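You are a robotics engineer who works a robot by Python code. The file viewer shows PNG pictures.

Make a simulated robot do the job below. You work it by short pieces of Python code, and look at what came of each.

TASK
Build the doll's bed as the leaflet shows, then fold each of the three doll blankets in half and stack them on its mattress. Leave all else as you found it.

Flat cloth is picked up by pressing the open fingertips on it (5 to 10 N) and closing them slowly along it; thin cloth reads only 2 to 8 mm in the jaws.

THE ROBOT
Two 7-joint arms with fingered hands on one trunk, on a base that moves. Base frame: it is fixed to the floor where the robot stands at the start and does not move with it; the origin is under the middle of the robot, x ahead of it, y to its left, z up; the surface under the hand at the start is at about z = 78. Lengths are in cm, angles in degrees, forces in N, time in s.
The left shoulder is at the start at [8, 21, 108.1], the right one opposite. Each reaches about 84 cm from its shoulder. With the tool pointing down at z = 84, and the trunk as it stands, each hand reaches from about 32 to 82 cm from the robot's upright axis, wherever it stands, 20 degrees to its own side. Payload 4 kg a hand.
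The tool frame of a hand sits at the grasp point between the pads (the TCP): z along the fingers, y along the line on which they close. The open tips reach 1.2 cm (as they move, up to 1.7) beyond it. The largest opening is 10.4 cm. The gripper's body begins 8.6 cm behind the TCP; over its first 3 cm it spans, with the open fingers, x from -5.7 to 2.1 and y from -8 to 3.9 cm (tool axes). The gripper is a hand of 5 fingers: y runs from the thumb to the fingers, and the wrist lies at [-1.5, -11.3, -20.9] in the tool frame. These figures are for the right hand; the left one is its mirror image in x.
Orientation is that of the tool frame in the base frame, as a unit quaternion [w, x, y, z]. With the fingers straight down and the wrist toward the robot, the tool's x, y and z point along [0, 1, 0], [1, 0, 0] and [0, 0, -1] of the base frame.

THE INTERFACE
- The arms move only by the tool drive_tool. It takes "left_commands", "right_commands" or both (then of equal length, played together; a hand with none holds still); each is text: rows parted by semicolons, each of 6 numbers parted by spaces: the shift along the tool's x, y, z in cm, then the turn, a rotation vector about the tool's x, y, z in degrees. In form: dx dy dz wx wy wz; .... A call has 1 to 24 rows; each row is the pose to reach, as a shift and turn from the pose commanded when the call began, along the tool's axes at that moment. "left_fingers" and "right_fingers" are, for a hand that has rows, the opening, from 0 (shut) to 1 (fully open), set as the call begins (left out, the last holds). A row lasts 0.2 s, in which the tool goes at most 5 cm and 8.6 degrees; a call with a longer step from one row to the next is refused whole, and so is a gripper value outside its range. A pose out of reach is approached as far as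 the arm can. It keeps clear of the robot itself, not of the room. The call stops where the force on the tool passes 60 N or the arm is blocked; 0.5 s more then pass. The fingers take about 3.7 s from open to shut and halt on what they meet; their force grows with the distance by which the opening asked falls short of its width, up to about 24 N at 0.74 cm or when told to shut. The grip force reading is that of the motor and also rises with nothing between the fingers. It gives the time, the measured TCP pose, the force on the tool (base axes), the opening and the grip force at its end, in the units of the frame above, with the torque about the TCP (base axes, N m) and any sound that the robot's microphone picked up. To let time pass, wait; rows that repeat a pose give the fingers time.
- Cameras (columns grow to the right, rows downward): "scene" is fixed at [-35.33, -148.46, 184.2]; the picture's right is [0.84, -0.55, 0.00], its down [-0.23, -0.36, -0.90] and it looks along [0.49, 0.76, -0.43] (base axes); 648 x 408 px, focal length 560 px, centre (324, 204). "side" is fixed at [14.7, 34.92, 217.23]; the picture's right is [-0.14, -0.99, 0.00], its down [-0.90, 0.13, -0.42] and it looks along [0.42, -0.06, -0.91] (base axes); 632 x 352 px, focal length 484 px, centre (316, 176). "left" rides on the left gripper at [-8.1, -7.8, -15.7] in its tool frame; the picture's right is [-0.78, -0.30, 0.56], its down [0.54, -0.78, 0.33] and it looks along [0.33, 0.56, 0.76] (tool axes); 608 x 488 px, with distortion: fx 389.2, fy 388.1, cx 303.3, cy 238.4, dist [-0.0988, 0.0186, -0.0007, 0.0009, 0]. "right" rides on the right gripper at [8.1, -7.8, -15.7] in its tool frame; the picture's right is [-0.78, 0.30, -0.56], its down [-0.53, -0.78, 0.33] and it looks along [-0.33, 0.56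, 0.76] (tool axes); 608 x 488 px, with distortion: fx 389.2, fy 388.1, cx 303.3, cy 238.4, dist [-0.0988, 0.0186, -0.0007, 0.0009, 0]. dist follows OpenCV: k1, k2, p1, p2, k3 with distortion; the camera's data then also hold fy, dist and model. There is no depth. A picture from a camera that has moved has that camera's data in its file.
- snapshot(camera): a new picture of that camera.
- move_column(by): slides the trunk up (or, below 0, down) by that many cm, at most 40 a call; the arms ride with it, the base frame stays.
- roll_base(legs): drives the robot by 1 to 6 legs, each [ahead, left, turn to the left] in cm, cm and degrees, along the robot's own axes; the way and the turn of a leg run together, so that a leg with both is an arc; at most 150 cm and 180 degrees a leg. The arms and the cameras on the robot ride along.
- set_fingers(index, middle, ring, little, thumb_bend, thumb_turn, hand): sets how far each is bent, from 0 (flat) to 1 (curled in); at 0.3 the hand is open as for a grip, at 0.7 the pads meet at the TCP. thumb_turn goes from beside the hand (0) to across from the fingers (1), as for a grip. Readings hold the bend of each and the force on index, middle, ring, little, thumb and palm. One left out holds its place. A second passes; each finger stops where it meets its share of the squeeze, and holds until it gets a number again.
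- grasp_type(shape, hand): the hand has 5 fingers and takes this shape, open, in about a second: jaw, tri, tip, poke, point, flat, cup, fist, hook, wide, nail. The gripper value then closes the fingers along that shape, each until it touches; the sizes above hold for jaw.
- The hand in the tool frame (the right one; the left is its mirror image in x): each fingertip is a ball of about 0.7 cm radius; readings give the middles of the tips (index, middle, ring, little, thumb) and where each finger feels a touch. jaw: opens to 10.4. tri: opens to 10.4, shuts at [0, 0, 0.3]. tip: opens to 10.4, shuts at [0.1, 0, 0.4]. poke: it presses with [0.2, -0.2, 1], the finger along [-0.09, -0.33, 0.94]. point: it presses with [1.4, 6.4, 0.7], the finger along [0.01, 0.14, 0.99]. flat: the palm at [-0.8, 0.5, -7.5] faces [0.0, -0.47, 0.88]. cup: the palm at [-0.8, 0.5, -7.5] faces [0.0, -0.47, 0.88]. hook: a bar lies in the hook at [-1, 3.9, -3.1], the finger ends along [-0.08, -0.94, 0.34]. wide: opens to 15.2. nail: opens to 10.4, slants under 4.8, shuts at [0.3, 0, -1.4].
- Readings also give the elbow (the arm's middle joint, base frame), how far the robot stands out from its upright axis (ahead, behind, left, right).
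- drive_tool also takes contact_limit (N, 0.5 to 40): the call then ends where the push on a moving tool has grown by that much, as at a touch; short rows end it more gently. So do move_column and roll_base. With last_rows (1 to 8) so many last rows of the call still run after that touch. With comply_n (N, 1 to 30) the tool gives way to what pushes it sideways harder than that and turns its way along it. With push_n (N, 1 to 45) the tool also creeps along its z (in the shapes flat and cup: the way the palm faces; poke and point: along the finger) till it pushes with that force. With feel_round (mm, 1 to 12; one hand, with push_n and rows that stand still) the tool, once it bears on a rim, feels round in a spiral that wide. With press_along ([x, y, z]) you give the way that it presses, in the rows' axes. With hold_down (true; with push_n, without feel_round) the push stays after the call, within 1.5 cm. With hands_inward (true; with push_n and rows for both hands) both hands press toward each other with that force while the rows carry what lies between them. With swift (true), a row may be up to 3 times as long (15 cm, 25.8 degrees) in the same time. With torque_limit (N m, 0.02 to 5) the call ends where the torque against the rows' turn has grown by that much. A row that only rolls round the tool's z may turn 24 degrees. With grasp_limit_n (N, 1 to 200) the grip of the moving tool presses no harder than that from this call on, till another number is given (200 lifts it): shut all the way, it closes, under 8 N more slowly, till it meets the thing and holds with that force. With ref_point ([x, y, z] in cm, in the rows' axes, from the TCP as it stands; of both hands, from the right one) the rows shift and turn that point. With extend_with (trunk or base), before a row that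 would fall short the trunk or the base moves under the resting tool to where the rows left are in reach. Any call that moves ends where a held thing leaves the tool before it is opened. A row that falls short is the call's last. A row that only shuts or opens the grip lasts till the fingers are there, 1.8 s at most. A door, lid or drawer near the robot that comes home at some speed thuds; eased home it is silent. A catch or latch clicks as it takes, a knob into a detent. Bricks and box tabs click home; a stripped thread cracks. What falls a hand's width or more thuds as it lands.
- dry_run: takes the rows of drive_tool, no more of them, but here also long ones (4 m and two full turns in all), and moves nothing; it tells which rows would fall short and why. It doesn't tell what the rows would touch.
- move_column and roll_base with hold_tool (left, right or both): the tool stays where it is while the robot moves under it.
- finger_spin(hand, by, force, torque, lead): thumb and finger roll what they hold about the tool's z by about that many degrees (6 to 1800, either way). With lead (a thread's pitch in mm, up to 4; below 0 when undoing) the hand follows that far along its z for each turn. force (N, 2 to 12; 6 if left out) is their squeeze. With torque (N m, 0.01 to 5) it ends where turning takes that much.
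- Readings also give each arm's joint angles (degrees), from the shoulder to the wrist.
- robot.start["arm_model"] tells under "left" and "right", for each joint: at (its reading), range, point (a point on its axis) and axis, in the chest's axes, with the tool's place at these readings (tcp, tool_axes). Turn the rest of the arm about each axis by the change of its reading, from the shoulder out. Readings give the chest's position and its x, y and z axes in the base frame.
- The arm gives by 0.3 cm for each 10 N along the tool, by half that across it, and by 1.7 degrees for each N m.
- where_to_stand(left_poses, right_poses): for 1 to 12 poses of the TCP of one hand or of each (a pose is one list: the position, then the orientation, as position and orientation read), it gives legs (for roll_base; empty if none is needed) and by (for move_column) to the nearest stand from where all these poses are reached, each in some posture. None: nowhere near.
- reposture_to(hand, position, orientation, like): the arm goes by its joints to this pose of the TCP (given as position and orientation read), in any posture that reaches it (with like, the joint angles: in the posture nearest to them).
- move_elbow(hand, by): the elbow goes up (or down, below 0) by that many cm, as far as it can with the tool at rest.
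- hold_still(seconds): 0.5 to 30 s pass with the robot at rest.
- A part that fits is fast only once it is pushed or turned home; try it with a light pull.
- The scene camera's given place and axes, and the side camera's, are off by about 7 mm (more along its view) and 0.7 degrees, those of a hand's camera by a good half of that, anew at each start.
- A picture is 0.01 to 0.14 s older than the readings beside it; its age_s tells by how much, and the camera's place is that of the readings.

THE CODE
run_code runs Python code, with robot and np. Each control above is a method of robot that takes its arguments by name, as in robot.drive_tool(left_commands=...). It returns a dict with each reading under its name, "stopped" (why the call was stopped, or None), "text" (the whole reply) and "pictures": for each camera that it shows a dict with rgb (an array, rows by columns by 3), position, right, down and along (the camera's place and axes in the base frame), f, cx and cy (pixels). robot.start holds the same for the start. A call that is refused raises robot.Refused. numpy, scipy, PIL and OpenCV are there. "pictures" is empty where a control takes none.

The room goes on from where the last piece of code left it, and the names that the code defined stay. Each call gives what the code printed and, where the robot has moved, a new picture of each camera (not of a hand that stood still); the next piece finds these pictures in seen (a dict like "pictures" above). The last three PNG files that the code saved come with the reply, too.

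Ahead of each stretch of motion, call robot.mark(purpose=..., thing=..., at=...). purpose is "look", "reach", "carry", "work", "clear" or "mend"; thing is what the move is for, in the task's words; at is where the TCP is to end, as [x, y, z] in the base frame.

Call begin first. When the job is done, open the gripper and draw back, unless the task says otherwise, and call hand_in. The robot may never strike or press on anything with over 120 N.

Request:
begin()

```text
The code runs in /workdir/runs/start0.
clock: 0.0
left_position: [43.86, 30.71, 106.02]
left_orientation: [0.0, 0.707, 0.707, -0.001]
left_force: [0.0, 0.0, 0.0]
left_ft_torque: [0.0, 0.0, 0.0]
left_opening: 10.38
left_grip_force: 0.1
left_shape: jaw
left_bend: [0.3, 0.3, 0.3, 0.3, 0.3, 0.97]
left_finger forces: [0.1, 0.1, 0.1, 0.0, 0.0, 0.0]
left_fingertips: [[-0.52, 5.84, 0.31], [1.11, 5.94, 0.35], [2.81, 6.01, -0.02], [4.3, 5.72, -1.91], [0.02, -5.96, 0.16]]
left_joint angles: [73.4, 96.6, -50.1, 106.4, 86.9, -95.6, 33.4]
left_elbow: [15.1, 50.1, 110.3]
right_position: [44.99, -12.36, 102.86]
right_orientation: [-0.001, 0.706, 0.708, -0.002]
right_force: [0.0, 0.0, 0.0]
right_ft_torque: [0.0, 0.0, 0.0]
right_opening: 10.38
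right_grip_force: 0.1
right_shape: jaw
right_bend: [0.3, 0.3, 0.3, 0.3, 0.3, 0.97]
right_finger forces: [0.1, 0.0, 0.0, 0.0, 0.0, 0.0]
right_fingertips: [[0.67, 5.82, 0.26], [-1.12, 5.91, 0.37], [-2.79, 5.91, -0.03], [-4.31, 5.73, -1.95], [-0.04, -5.92, 0.22]]
right_joint angles: [-66.0, 92.7, 53.8, 110.9, -79.5, -96.2, -41.3]
right_elbow: [18.8, 7.1, 108.4]
trunk travel left (down, up): [-45.6, 38.4]
robot x, y, heading: [0.33, 0.12, -0.1]
stands out: [53.0, 27.0, 57.0, 29.0]
chest position: [0.23, 0.17, 108.11]
chest axes: [[1.0, 0.0, -0.0021], [0.0, 1.0, -0.0016], [0.0021, 0.0016, 1.0]]
at 0 s; pictures: scene, right, left, side
```

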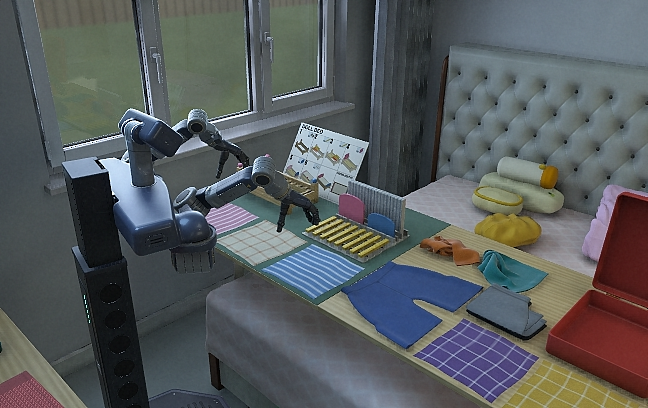

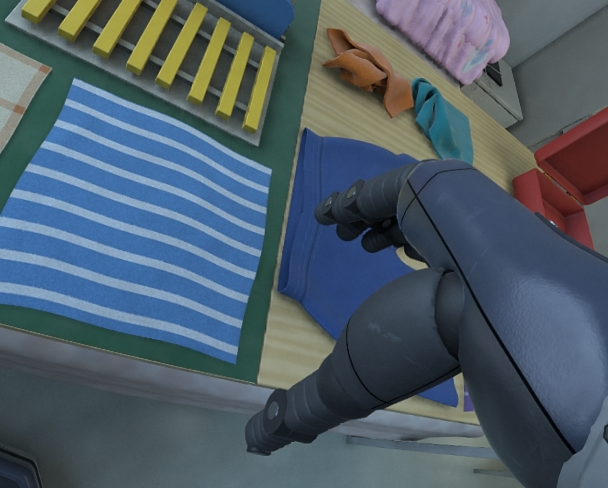

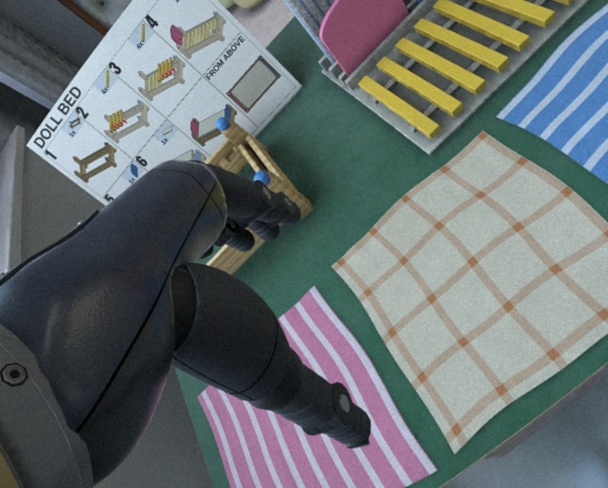

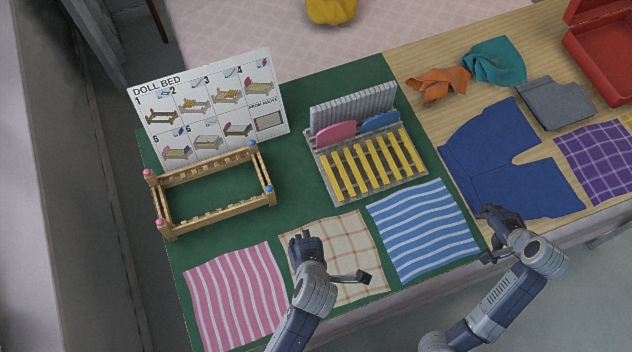

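```python
from PIL import Image
import cv2, os
print(os.getcwd())
P=robot.start['pictures']
for k,v in P.items():
    print(k,{a:(b if a!='rgb' else b.shape) for a,b in v.items()})
def crop(rgb,x0,y0,x1,y1,s,name):
    im=Image.fromarray(rgb).crop((x0,y0,x1,y1)).resize((int((x1-x0)*s),int((y1-y0)*s)),Image.LANCZOS)
    im.save(name); return im
crop(P['side']['rgb'],115,35,305,185,6,'a.png')
crop(P['left']['rgb'],10,0,320,230,4,'b.png')
crop(P['scene']['rgb'],270,110,430,270,6,'c.png')
print(robot.start.keys())
print(robot.start['arm_model'])
```

```text
/workdir/runs/start0
scene {'position': array([ -35.33, -148.46,  184.2 ]), 'right': array([ 0.8379, -0.5458,  0.    ]), 'down': array([-0.2329, -0.3575, -0.9044]), 'along': array([ 0.4936,  0.7578, -0.4267]), 'f': 560.5, 'cx': 324.0, 'cy': 204.0, 'age_s': 0.013, 'rgb': (408, 648, 3)}
right {'position': array([ 37.16,  -4.29, 118.54]), 'right': array([ 0.3002, -0.7745,  0.5569]), 'down': array([-0.7762, -0.5376, -0.3293]), 'along': array([ 0.5545, -0.3334, -0.7626]), 'f': 389.2, 'cx': 303.3, 'cy': 238.4, 'fy': 388.1, 'dist': array([-0.0988,  0.0186, -0.0007,  0.0009,  0.    ]), 'model': 'radial', 'age_s': 0.017, 'rgb': (488, 608, 3)}
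left {'position': array([ 36.04,  22.7 , 121.81]), 'right': array([-0.2955, -0.7774, -0.5552]), 'down': array([-0.7776,  0.5333, -0.333 ]), 'along': array([ 0.555 ,  0.3333, -0.7622]), 'f': 389.2, 'cx': 303.3, 'cy': 238.4, 'fy': 388.1, 'dist': array([-0.0988,  0.0186, -0.0007,  0.0009,  0.    ]), 'model': 'radial', 'age_s': 0.018, 'rgb': (488, 608, 3)}
side {'position': array([ 14.7 ,  34.92, 217.23]), 'right': array([-0.1446, -0.9895,  0.    ]), 'down': array([-0.8963,  0.131 , -0.4236]), 'along': array([ 0.4191, -0.0612, -0.9059]), 'f': 483.6, 'cx': 316.0, 'cy': 176.0, 'age_s': 0.028, 'rgb': (352, 632, 3)}
dict_keys(['stopped', 'text', 'clock', 'left_position', 'left_orientation', 'left_force', 'left_ft_torque', 'left_opening', 'left_grip_force', 'left_shape', 'left_bend', 'left_finger forces', 'left_fingertips', 'left_joint angles', 'left_elbow', 'right_position', 'right_orientation', 'right_force', 'right_ft_torque', 'right_opening', 'right_grip_force', 'right_shape', 'right_bend', 'right_finger forces', 'right_fingertips', 'right_joint angles', 'right_elbow', 'trunk travel left (down, up)', 'robot x, y, heading', 'stands out', 'chest position', 'chest axes', 'pictures', 'arm_model'])
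{'left': {'at': [73.38, 96.6, -50.07, 106.42, 86.91, -95.62, 33.35], 'range': [[-107.0, 107.0], [-66.0, 124.0], [-147.0, 147.0], [2.0, 147.0], [-164.0, 164.0], [-115.0, 115.0], [-172.0, 172.0]], 'point': [[7.76, 20.82, 7.06], [7.78, 20.83, 0.06], [10.33, 29.39, 1.11], [14.87, 49.96, 2.29], [19.71, 43.04, 7.27], [32.01, 31.85, 19.09], [36.24, 31.86, 13.51]], 'axis': [[-0.0021, -0.0016, 1.0], [0.9582, -0.2861, 0.0015], [-0.284, -0.9517, -0.117], [0.6418, -0.098, -0.7606], [-0.603, 0.5483, -0.5795], [-0.4385, -0.8346, -0.3334], [-0.6042, -0.0009, 0.7968]], 'slides': [False, False, False, False, False, False, False], 'tcp': [43.42, 30.38, -1.8], 'tool_axes': [[0.0004, 1.0, 0.0014], [1.0, -0.0004, 0.003], [0.003, 0.0014, -1.0]]}, 'right': {'at': [-65.97, 92.7, 53.79, 110.87, -79.51, -96.22, -41.32], 'range': [[-107.0, 107.0], [-66.0, 124.0], [-147.0, 147.0], [2.0, 147.0], [-164.0, 164.0], [-115.0, 115.0], [-172.0, 172.0]], 'point': [[7.76, -21.18, 6.99], [7.78, -21.17, -0.01], [11.44, -12.96, 0.44], [18.53, 6.91, 0.29], [22.36, -0.85, 4.91], [33.21, -14.24, 15.82], [37.42, -14.23, 10.23]], 'axis': [[0.0021, 0.0016, -1.0], [0.9133, -0.4072, 0.0013], [0.4067, 0.9122, 0.0494], [0.5567, -0.2046, -0.8051], [0.5319, -0.6566, 0.5347], [-0.526, -0.751, -0.399], [0.6021, 0.0025, -0.7984]], 'slides': [False, False, False, False, False, False, False], 'tcp': [44.56, -12.69, -5.1], 'tool_axes': [[-0.0016, 1.0, 0.002], [1.0, 0.0016, 0.0003], [0.0003, 0.002, -1.0]]}}
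at 0 s; pictures: a.png, b.png, c.png
```

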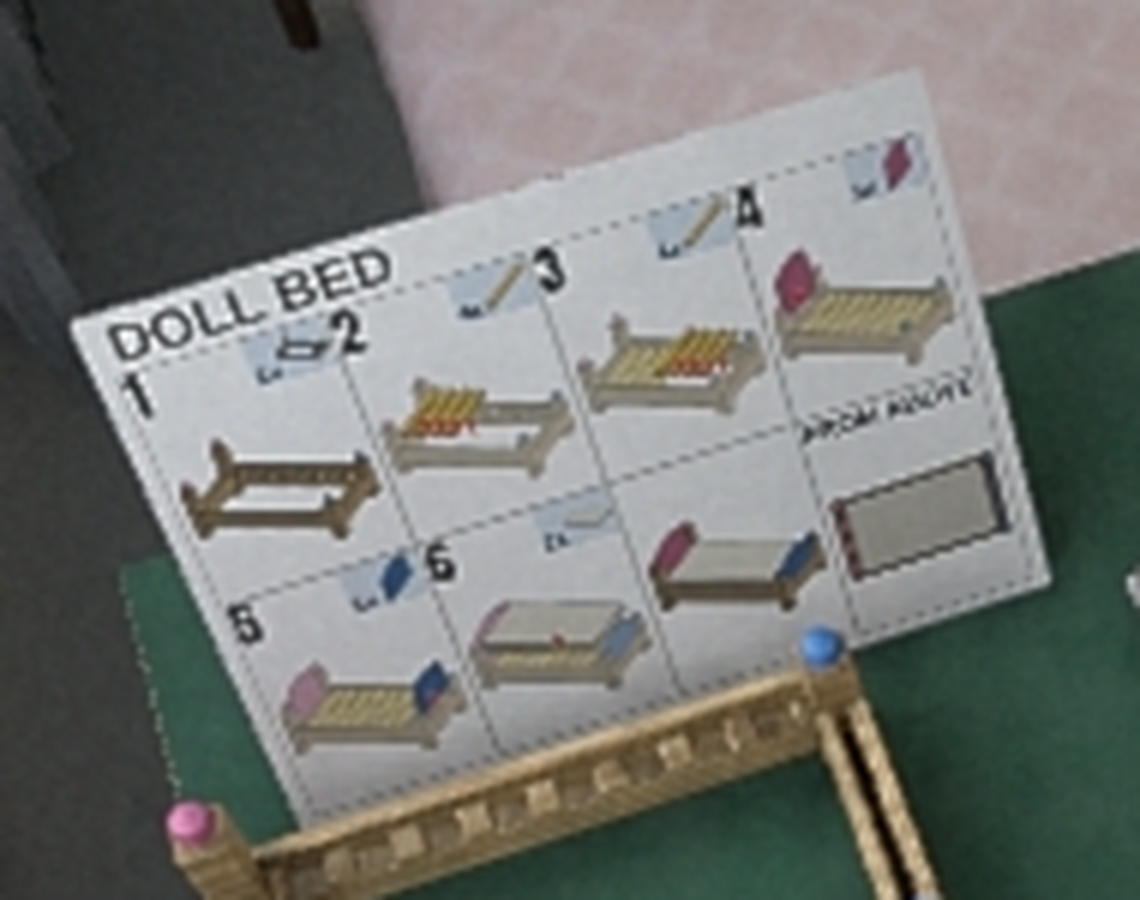

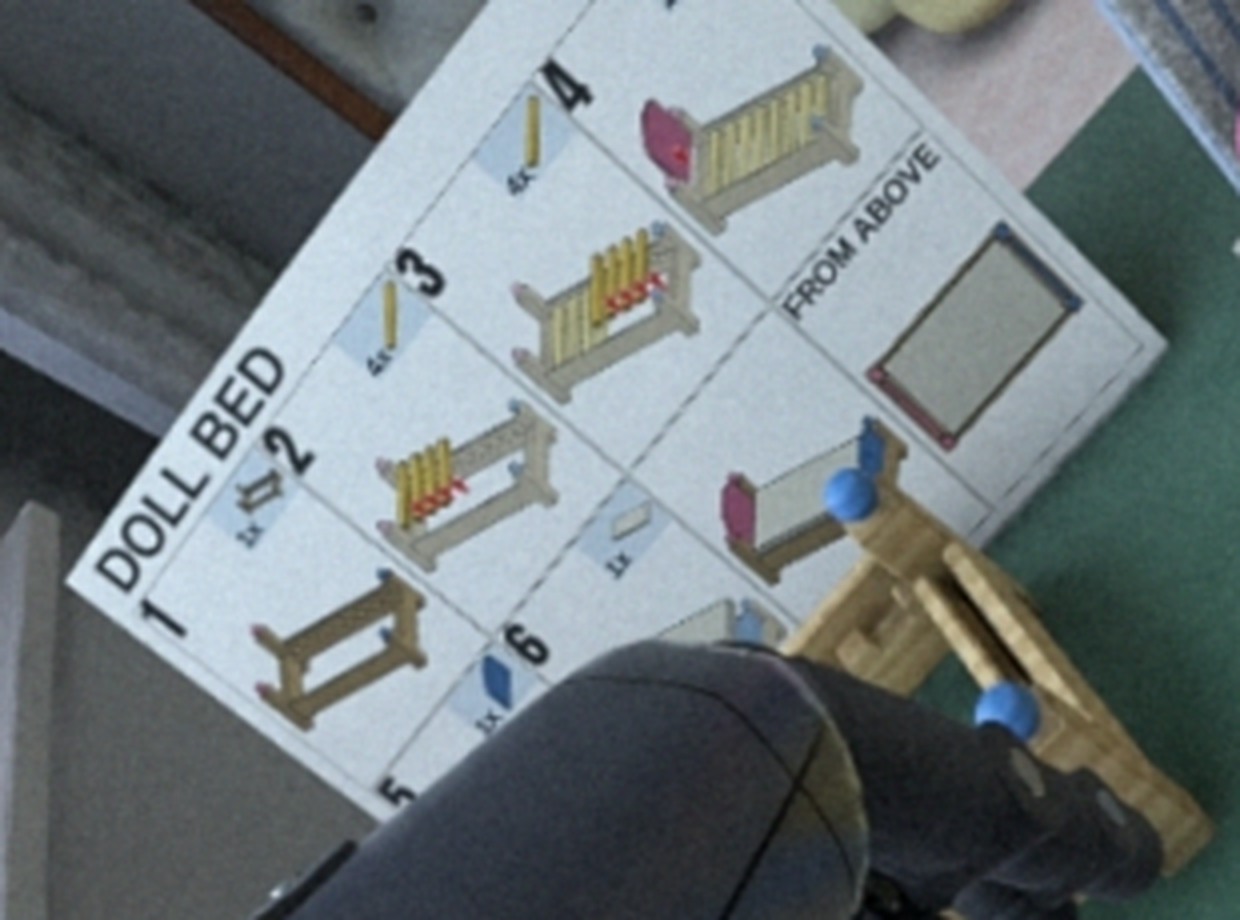

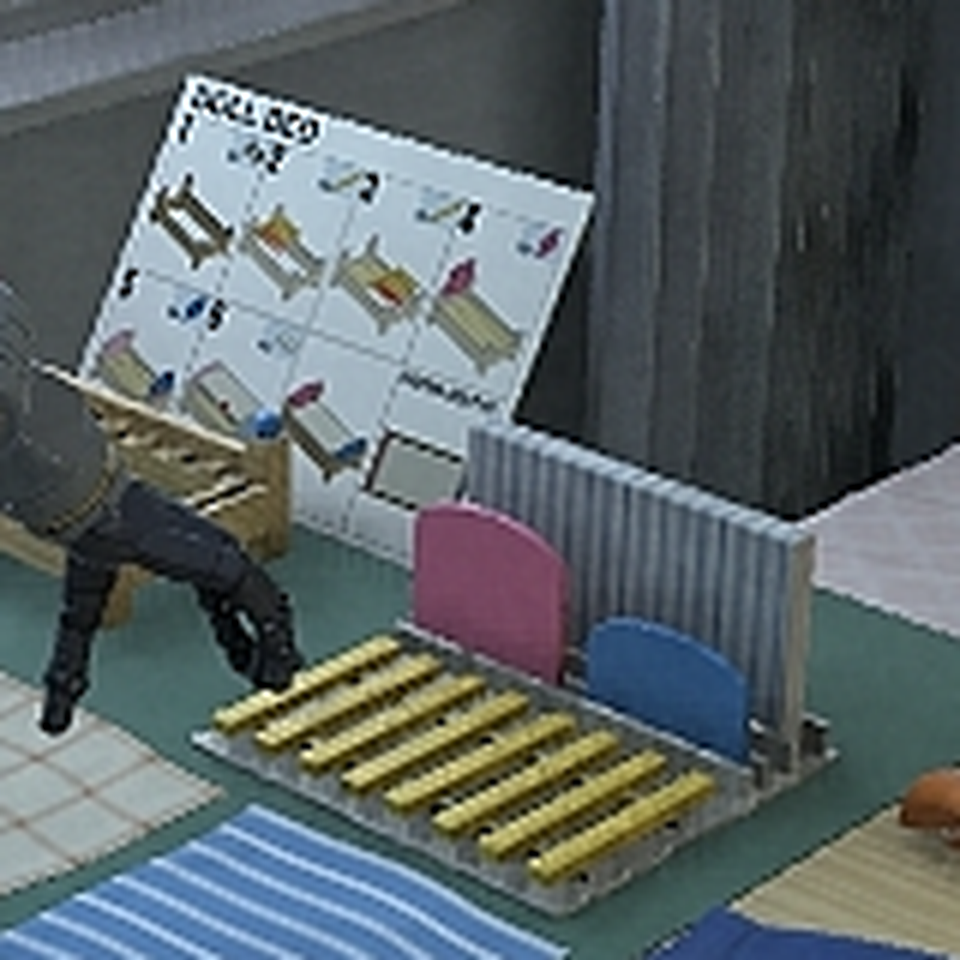

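```python
def avg(cam,n=8):
    L=[robot.snapshot(camera=cam) for i in range(n)]
    L=[l['pictures'][cam] if 'pictures' in l else l for l in L]
    d=dict(L[0]); d['rgb']=np.clip(np.mean([l['rgb'].astype(float) for l in L],0)+.5,0,255).astype(np.uint8)
    return d
S0={c:avg(c) for c in ['side','scene','left','right']}
crop(S0['side']['rgb'],130,130,290,250,8,'a.png')
crop(S0['side']['rgb'],290,70,440,220,8,'b.png')
crop(S0['left']['rgb'],300,0,608,170,4,'c.png')
```

```text
at 0 s; pictures: a.png, b.png, c.png
```

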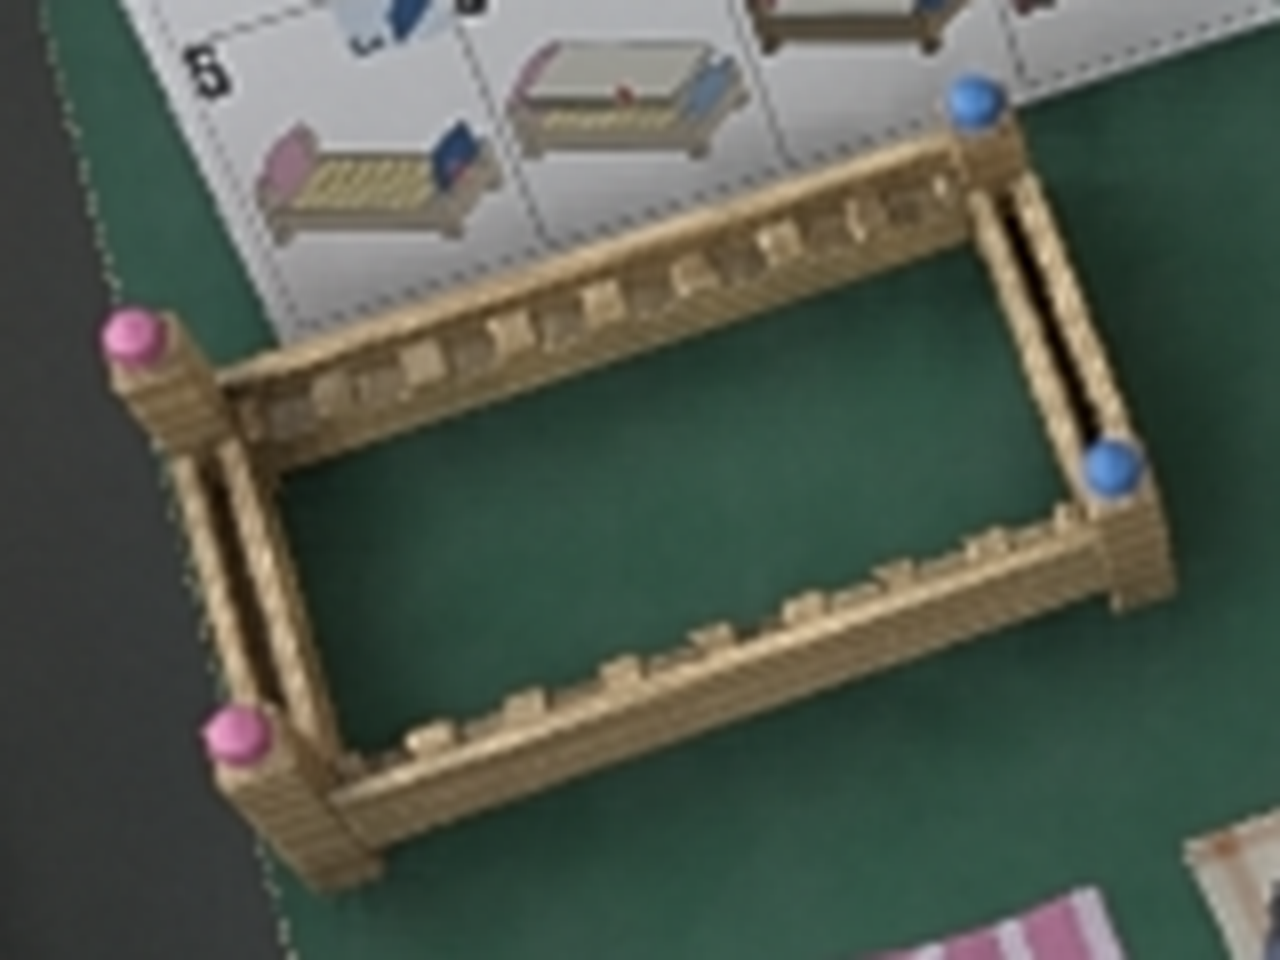

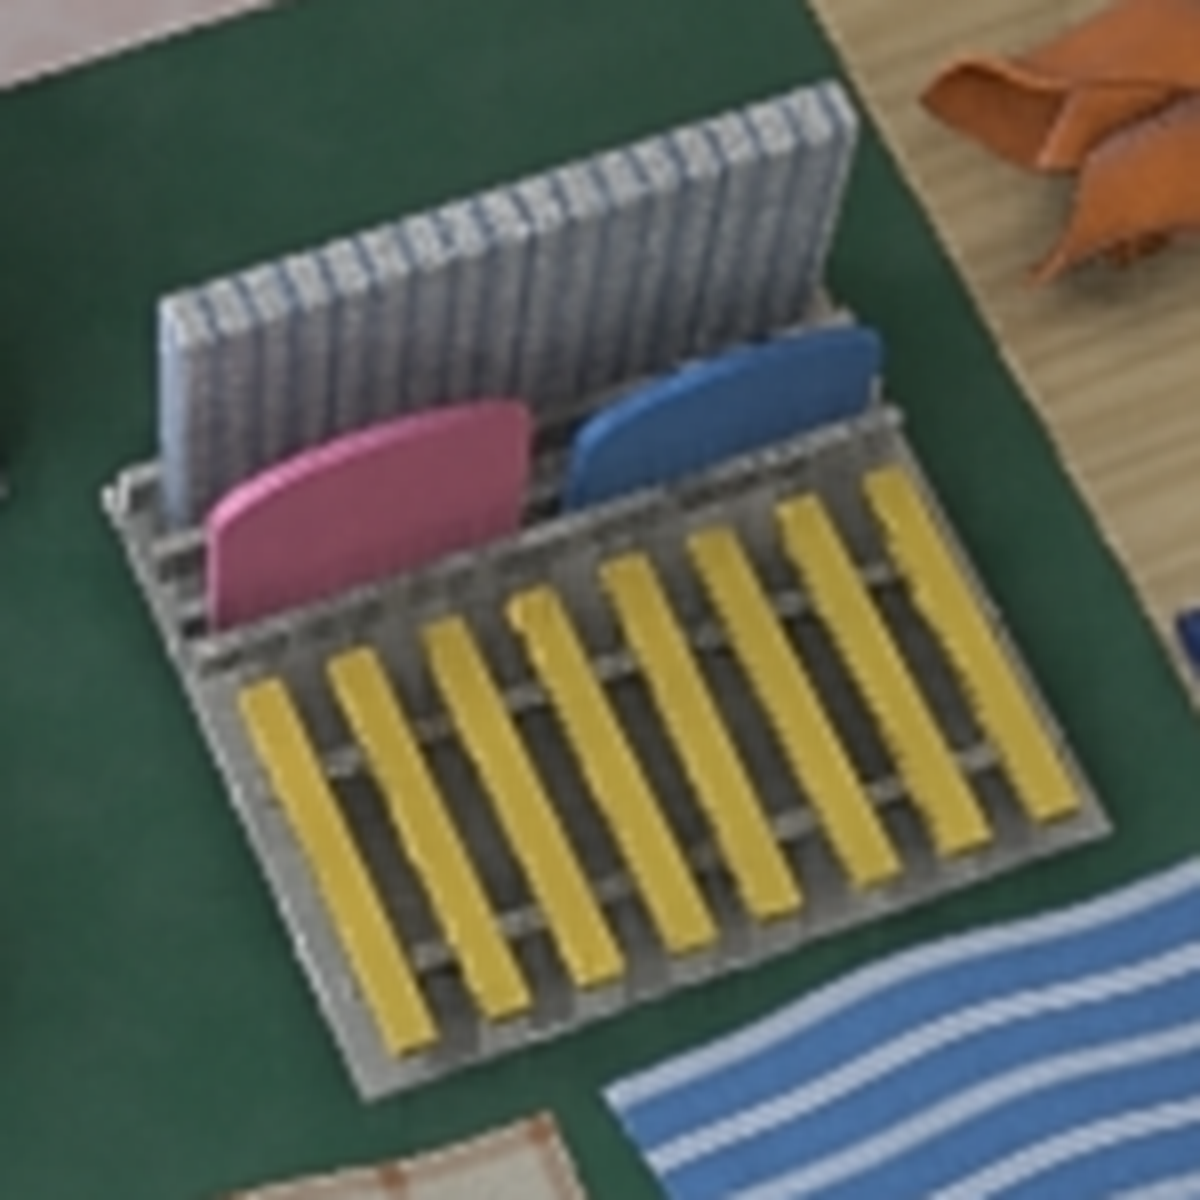

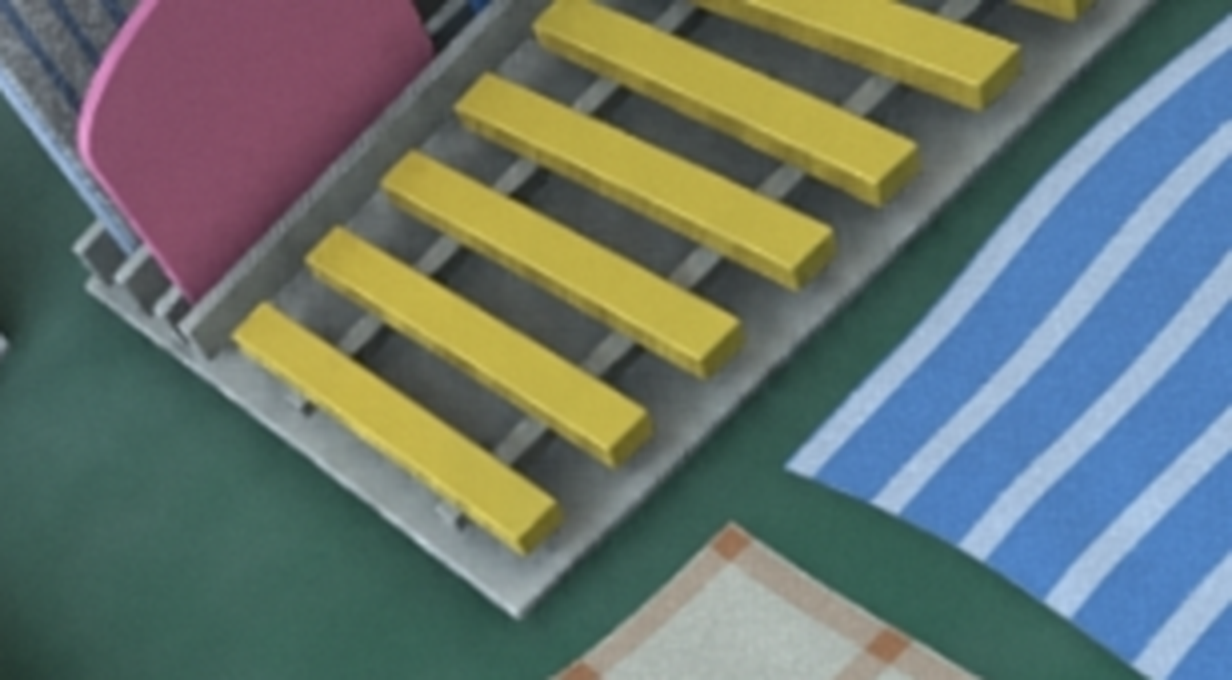

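```python
from scipy.spatial.transform import Rotation as Rot
from scipy.optimize import least_squares
from PIL import ImageDraw
np.set_printoptions(precision=2,suppress=True,linewidth=160)
def camR(c): 
    M=np.array([c['right'],c['down'],c['along']]).T
    u,_,vt=np.linalg.svd(M); return u@vt
def camK(c): return np.array([[c['f'],0,c['cx']],[0,c.get('fy',c['f']),c['cy']],[0,0,1.]])
def camD(c): return np.array(c['dist'],float) if c.get('dist') is not None else np.zeros(5)
def proj(c,X):
    X=np.atleast_2d(np.array(X,float)); Y=(X-c['position'])@camR(c)
    uv,_=cv2.projectPoints(Y,np.zeros(3),np.zeros(3),camK(c),camD(c)); return uv.reshape(-1,2)
def ray(c,uv):
    uv=np.atleast_2d(np.array(uv,float))
    n=cv2.undistortPointsIter(uv.reshape(-1,1,2),camK(c),camD(c),None,None,(3,50,1e-9)).reshape(-1,2)
    d=np.c_[n,np.ones(len(n))]@camR(c).T
    return d/np.linalg.norm(d,axis=1)[:,None]
def onz(c,uv,z):
    d=ray(c,uv); t=(z-c['position'][2])/d[:,2]; return c['position']+d*t[:,None]
def tri(obs):
    A=np.zeros((3,3));b=np.zeros(3);L=[]
    for c,uv in obs:
        d=ray(c,uv)[0]; M=np.eye(3)-np.outer(d,d); A+=M;b+=M@c['position'];L.append((M,c['position']))
    X=np.linalg.solve(A,b); return X,[round(float(np.linalg.norm(M@(X-p))),2) for M,p in L]
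def gcrop(rgb,x0,y0,x1,y1,s,name,step=10,pts=None,lines=None):
    im=Image.fromarray(rgb).crop((x0,y0,x1,y1)).resize((int((x1-x0)*s),int((y1-y0)*s)),Image.BICUBIC)
    d=ImageDraw.Draw(im)
    f=lambda u,v:((u-x0+.5)*s,(v-y0+.5)*s)
    if step:
        for x in range((x0//step+1)*step,x1,step):
            X=f(x,0)[0]; d.line([(X,0),(X,8)],fill=(255,255,0)); d.text((X+2,8),str(x),fill=(255,255,0))
        for y in range((y0//step+1)*step,y1,step):
            Y=f(0,y)[1]; d.line([(0,Y),(8,Y)],fill=(255,255,0)); d.text((10,Y-5),str(y),fill=(255,255,0))
    if pts is not None:
        for p in pts:
            X,Y=f(*p); d.ellipse([X-3,Y-3,X+3,Y+3],outline=(255,0,0))
    if lines is not None:
        for l in lines:
            d.line([f(*p) for p in l],fill=(255,0,0),width=1)
    im.save(name)
gcrop(S0['right']['rgb'],0,0,310,180,4,'a.png',20)
gcrop(S0['left']['rgb'],170,90,330,290,6,'b.png',10)
gcrop(S0['scene']['rgb'],190,160,460,320,5,'c.png',10)
def fromcrop(X,Y,x0,y0,s): return (X/s+x0-.5,Y/s+y0-.5)
sd,sc,lf,rt=S0['side'],S0['scene'],S0['left'],S0['right']
# knobs
print(tri([(sd,fromcrop(976,101,130,130,8)),(lf,fromcrop(851,492,10,0,4))]))
print(tri([(sd,fromcrop(1113,467,130,130,8)),(lf,fromcrop(1007,711,10,0,4))]))
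print(tri([(sd,fromcrop(368,1102,290,70,8)),(lf,fromcrop(517,615,300,0,4))]))
print(tri([(sd,fromcrop(603,1092,290,70,8)),(lf,fromcrop(785,467,300,0,4))]))
print(tri([(sd,fromcrop(548,1112,290,70,8)),(lf,fromcrop(732,521,300,0,4))]))
```

```text
(array([88.78, 43.77, 88.01]), [0.27, 0.27])
(array([72.88, 40.24, 87.95]), [0.23, 0.23])
(array([67.72, 20.91, 78.12]), [0.2, 0.2])
(array([66.74, 11.85, 78.06]), [0.22, 0.22])
(array([66.37, 14.03, 77.73]), [0.24, 0.24])
at 0 s; pictures: a.png, b.png, c.png
```

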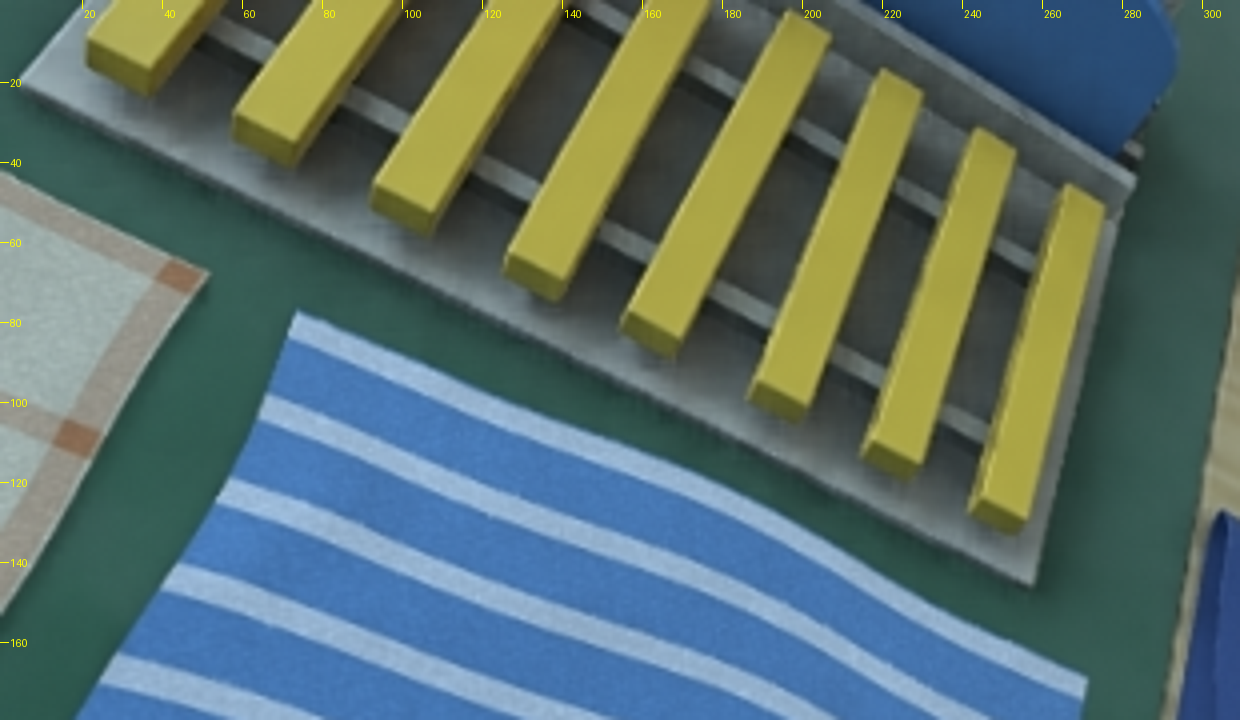

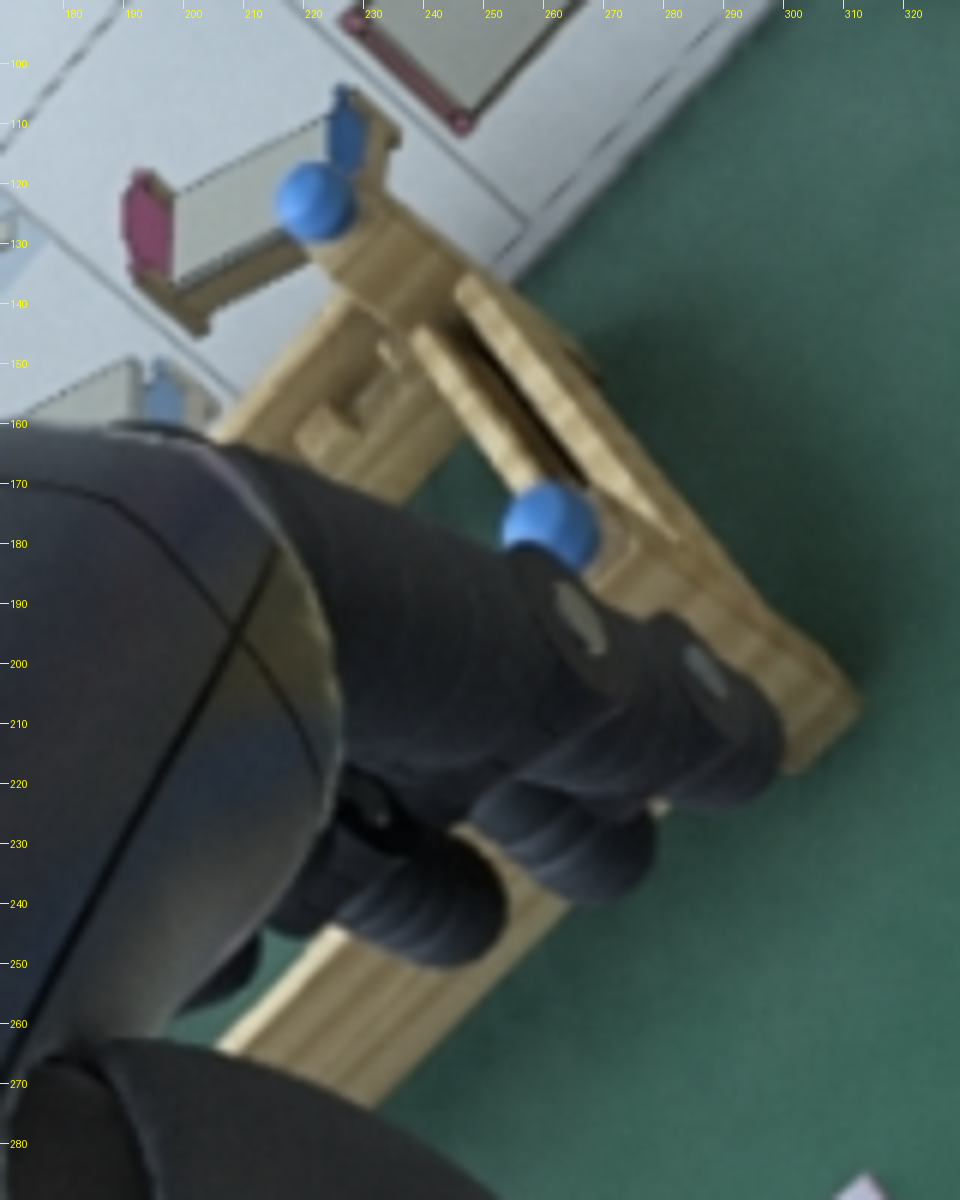

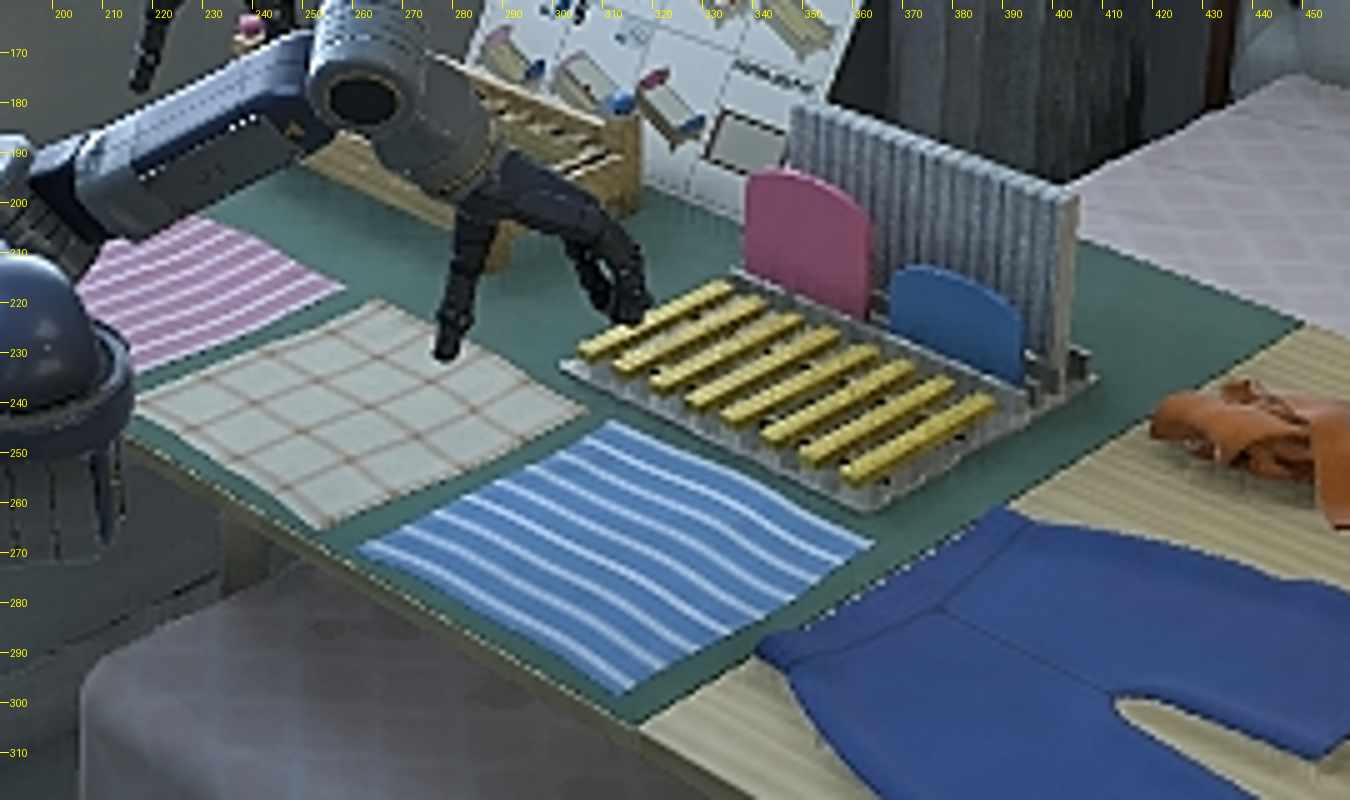

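```python
gcrop(sd['rgb'],170,165,500,352,4,'a.png',20)
gcrop(lf['rgb'],180,110,608,488,3,'b.png',20)
gcrop(rt['rgb'],0,130,330,400,4,'c.png',20)
```

```text
at 0 s; pictures: a.png, b.png, c.png
```

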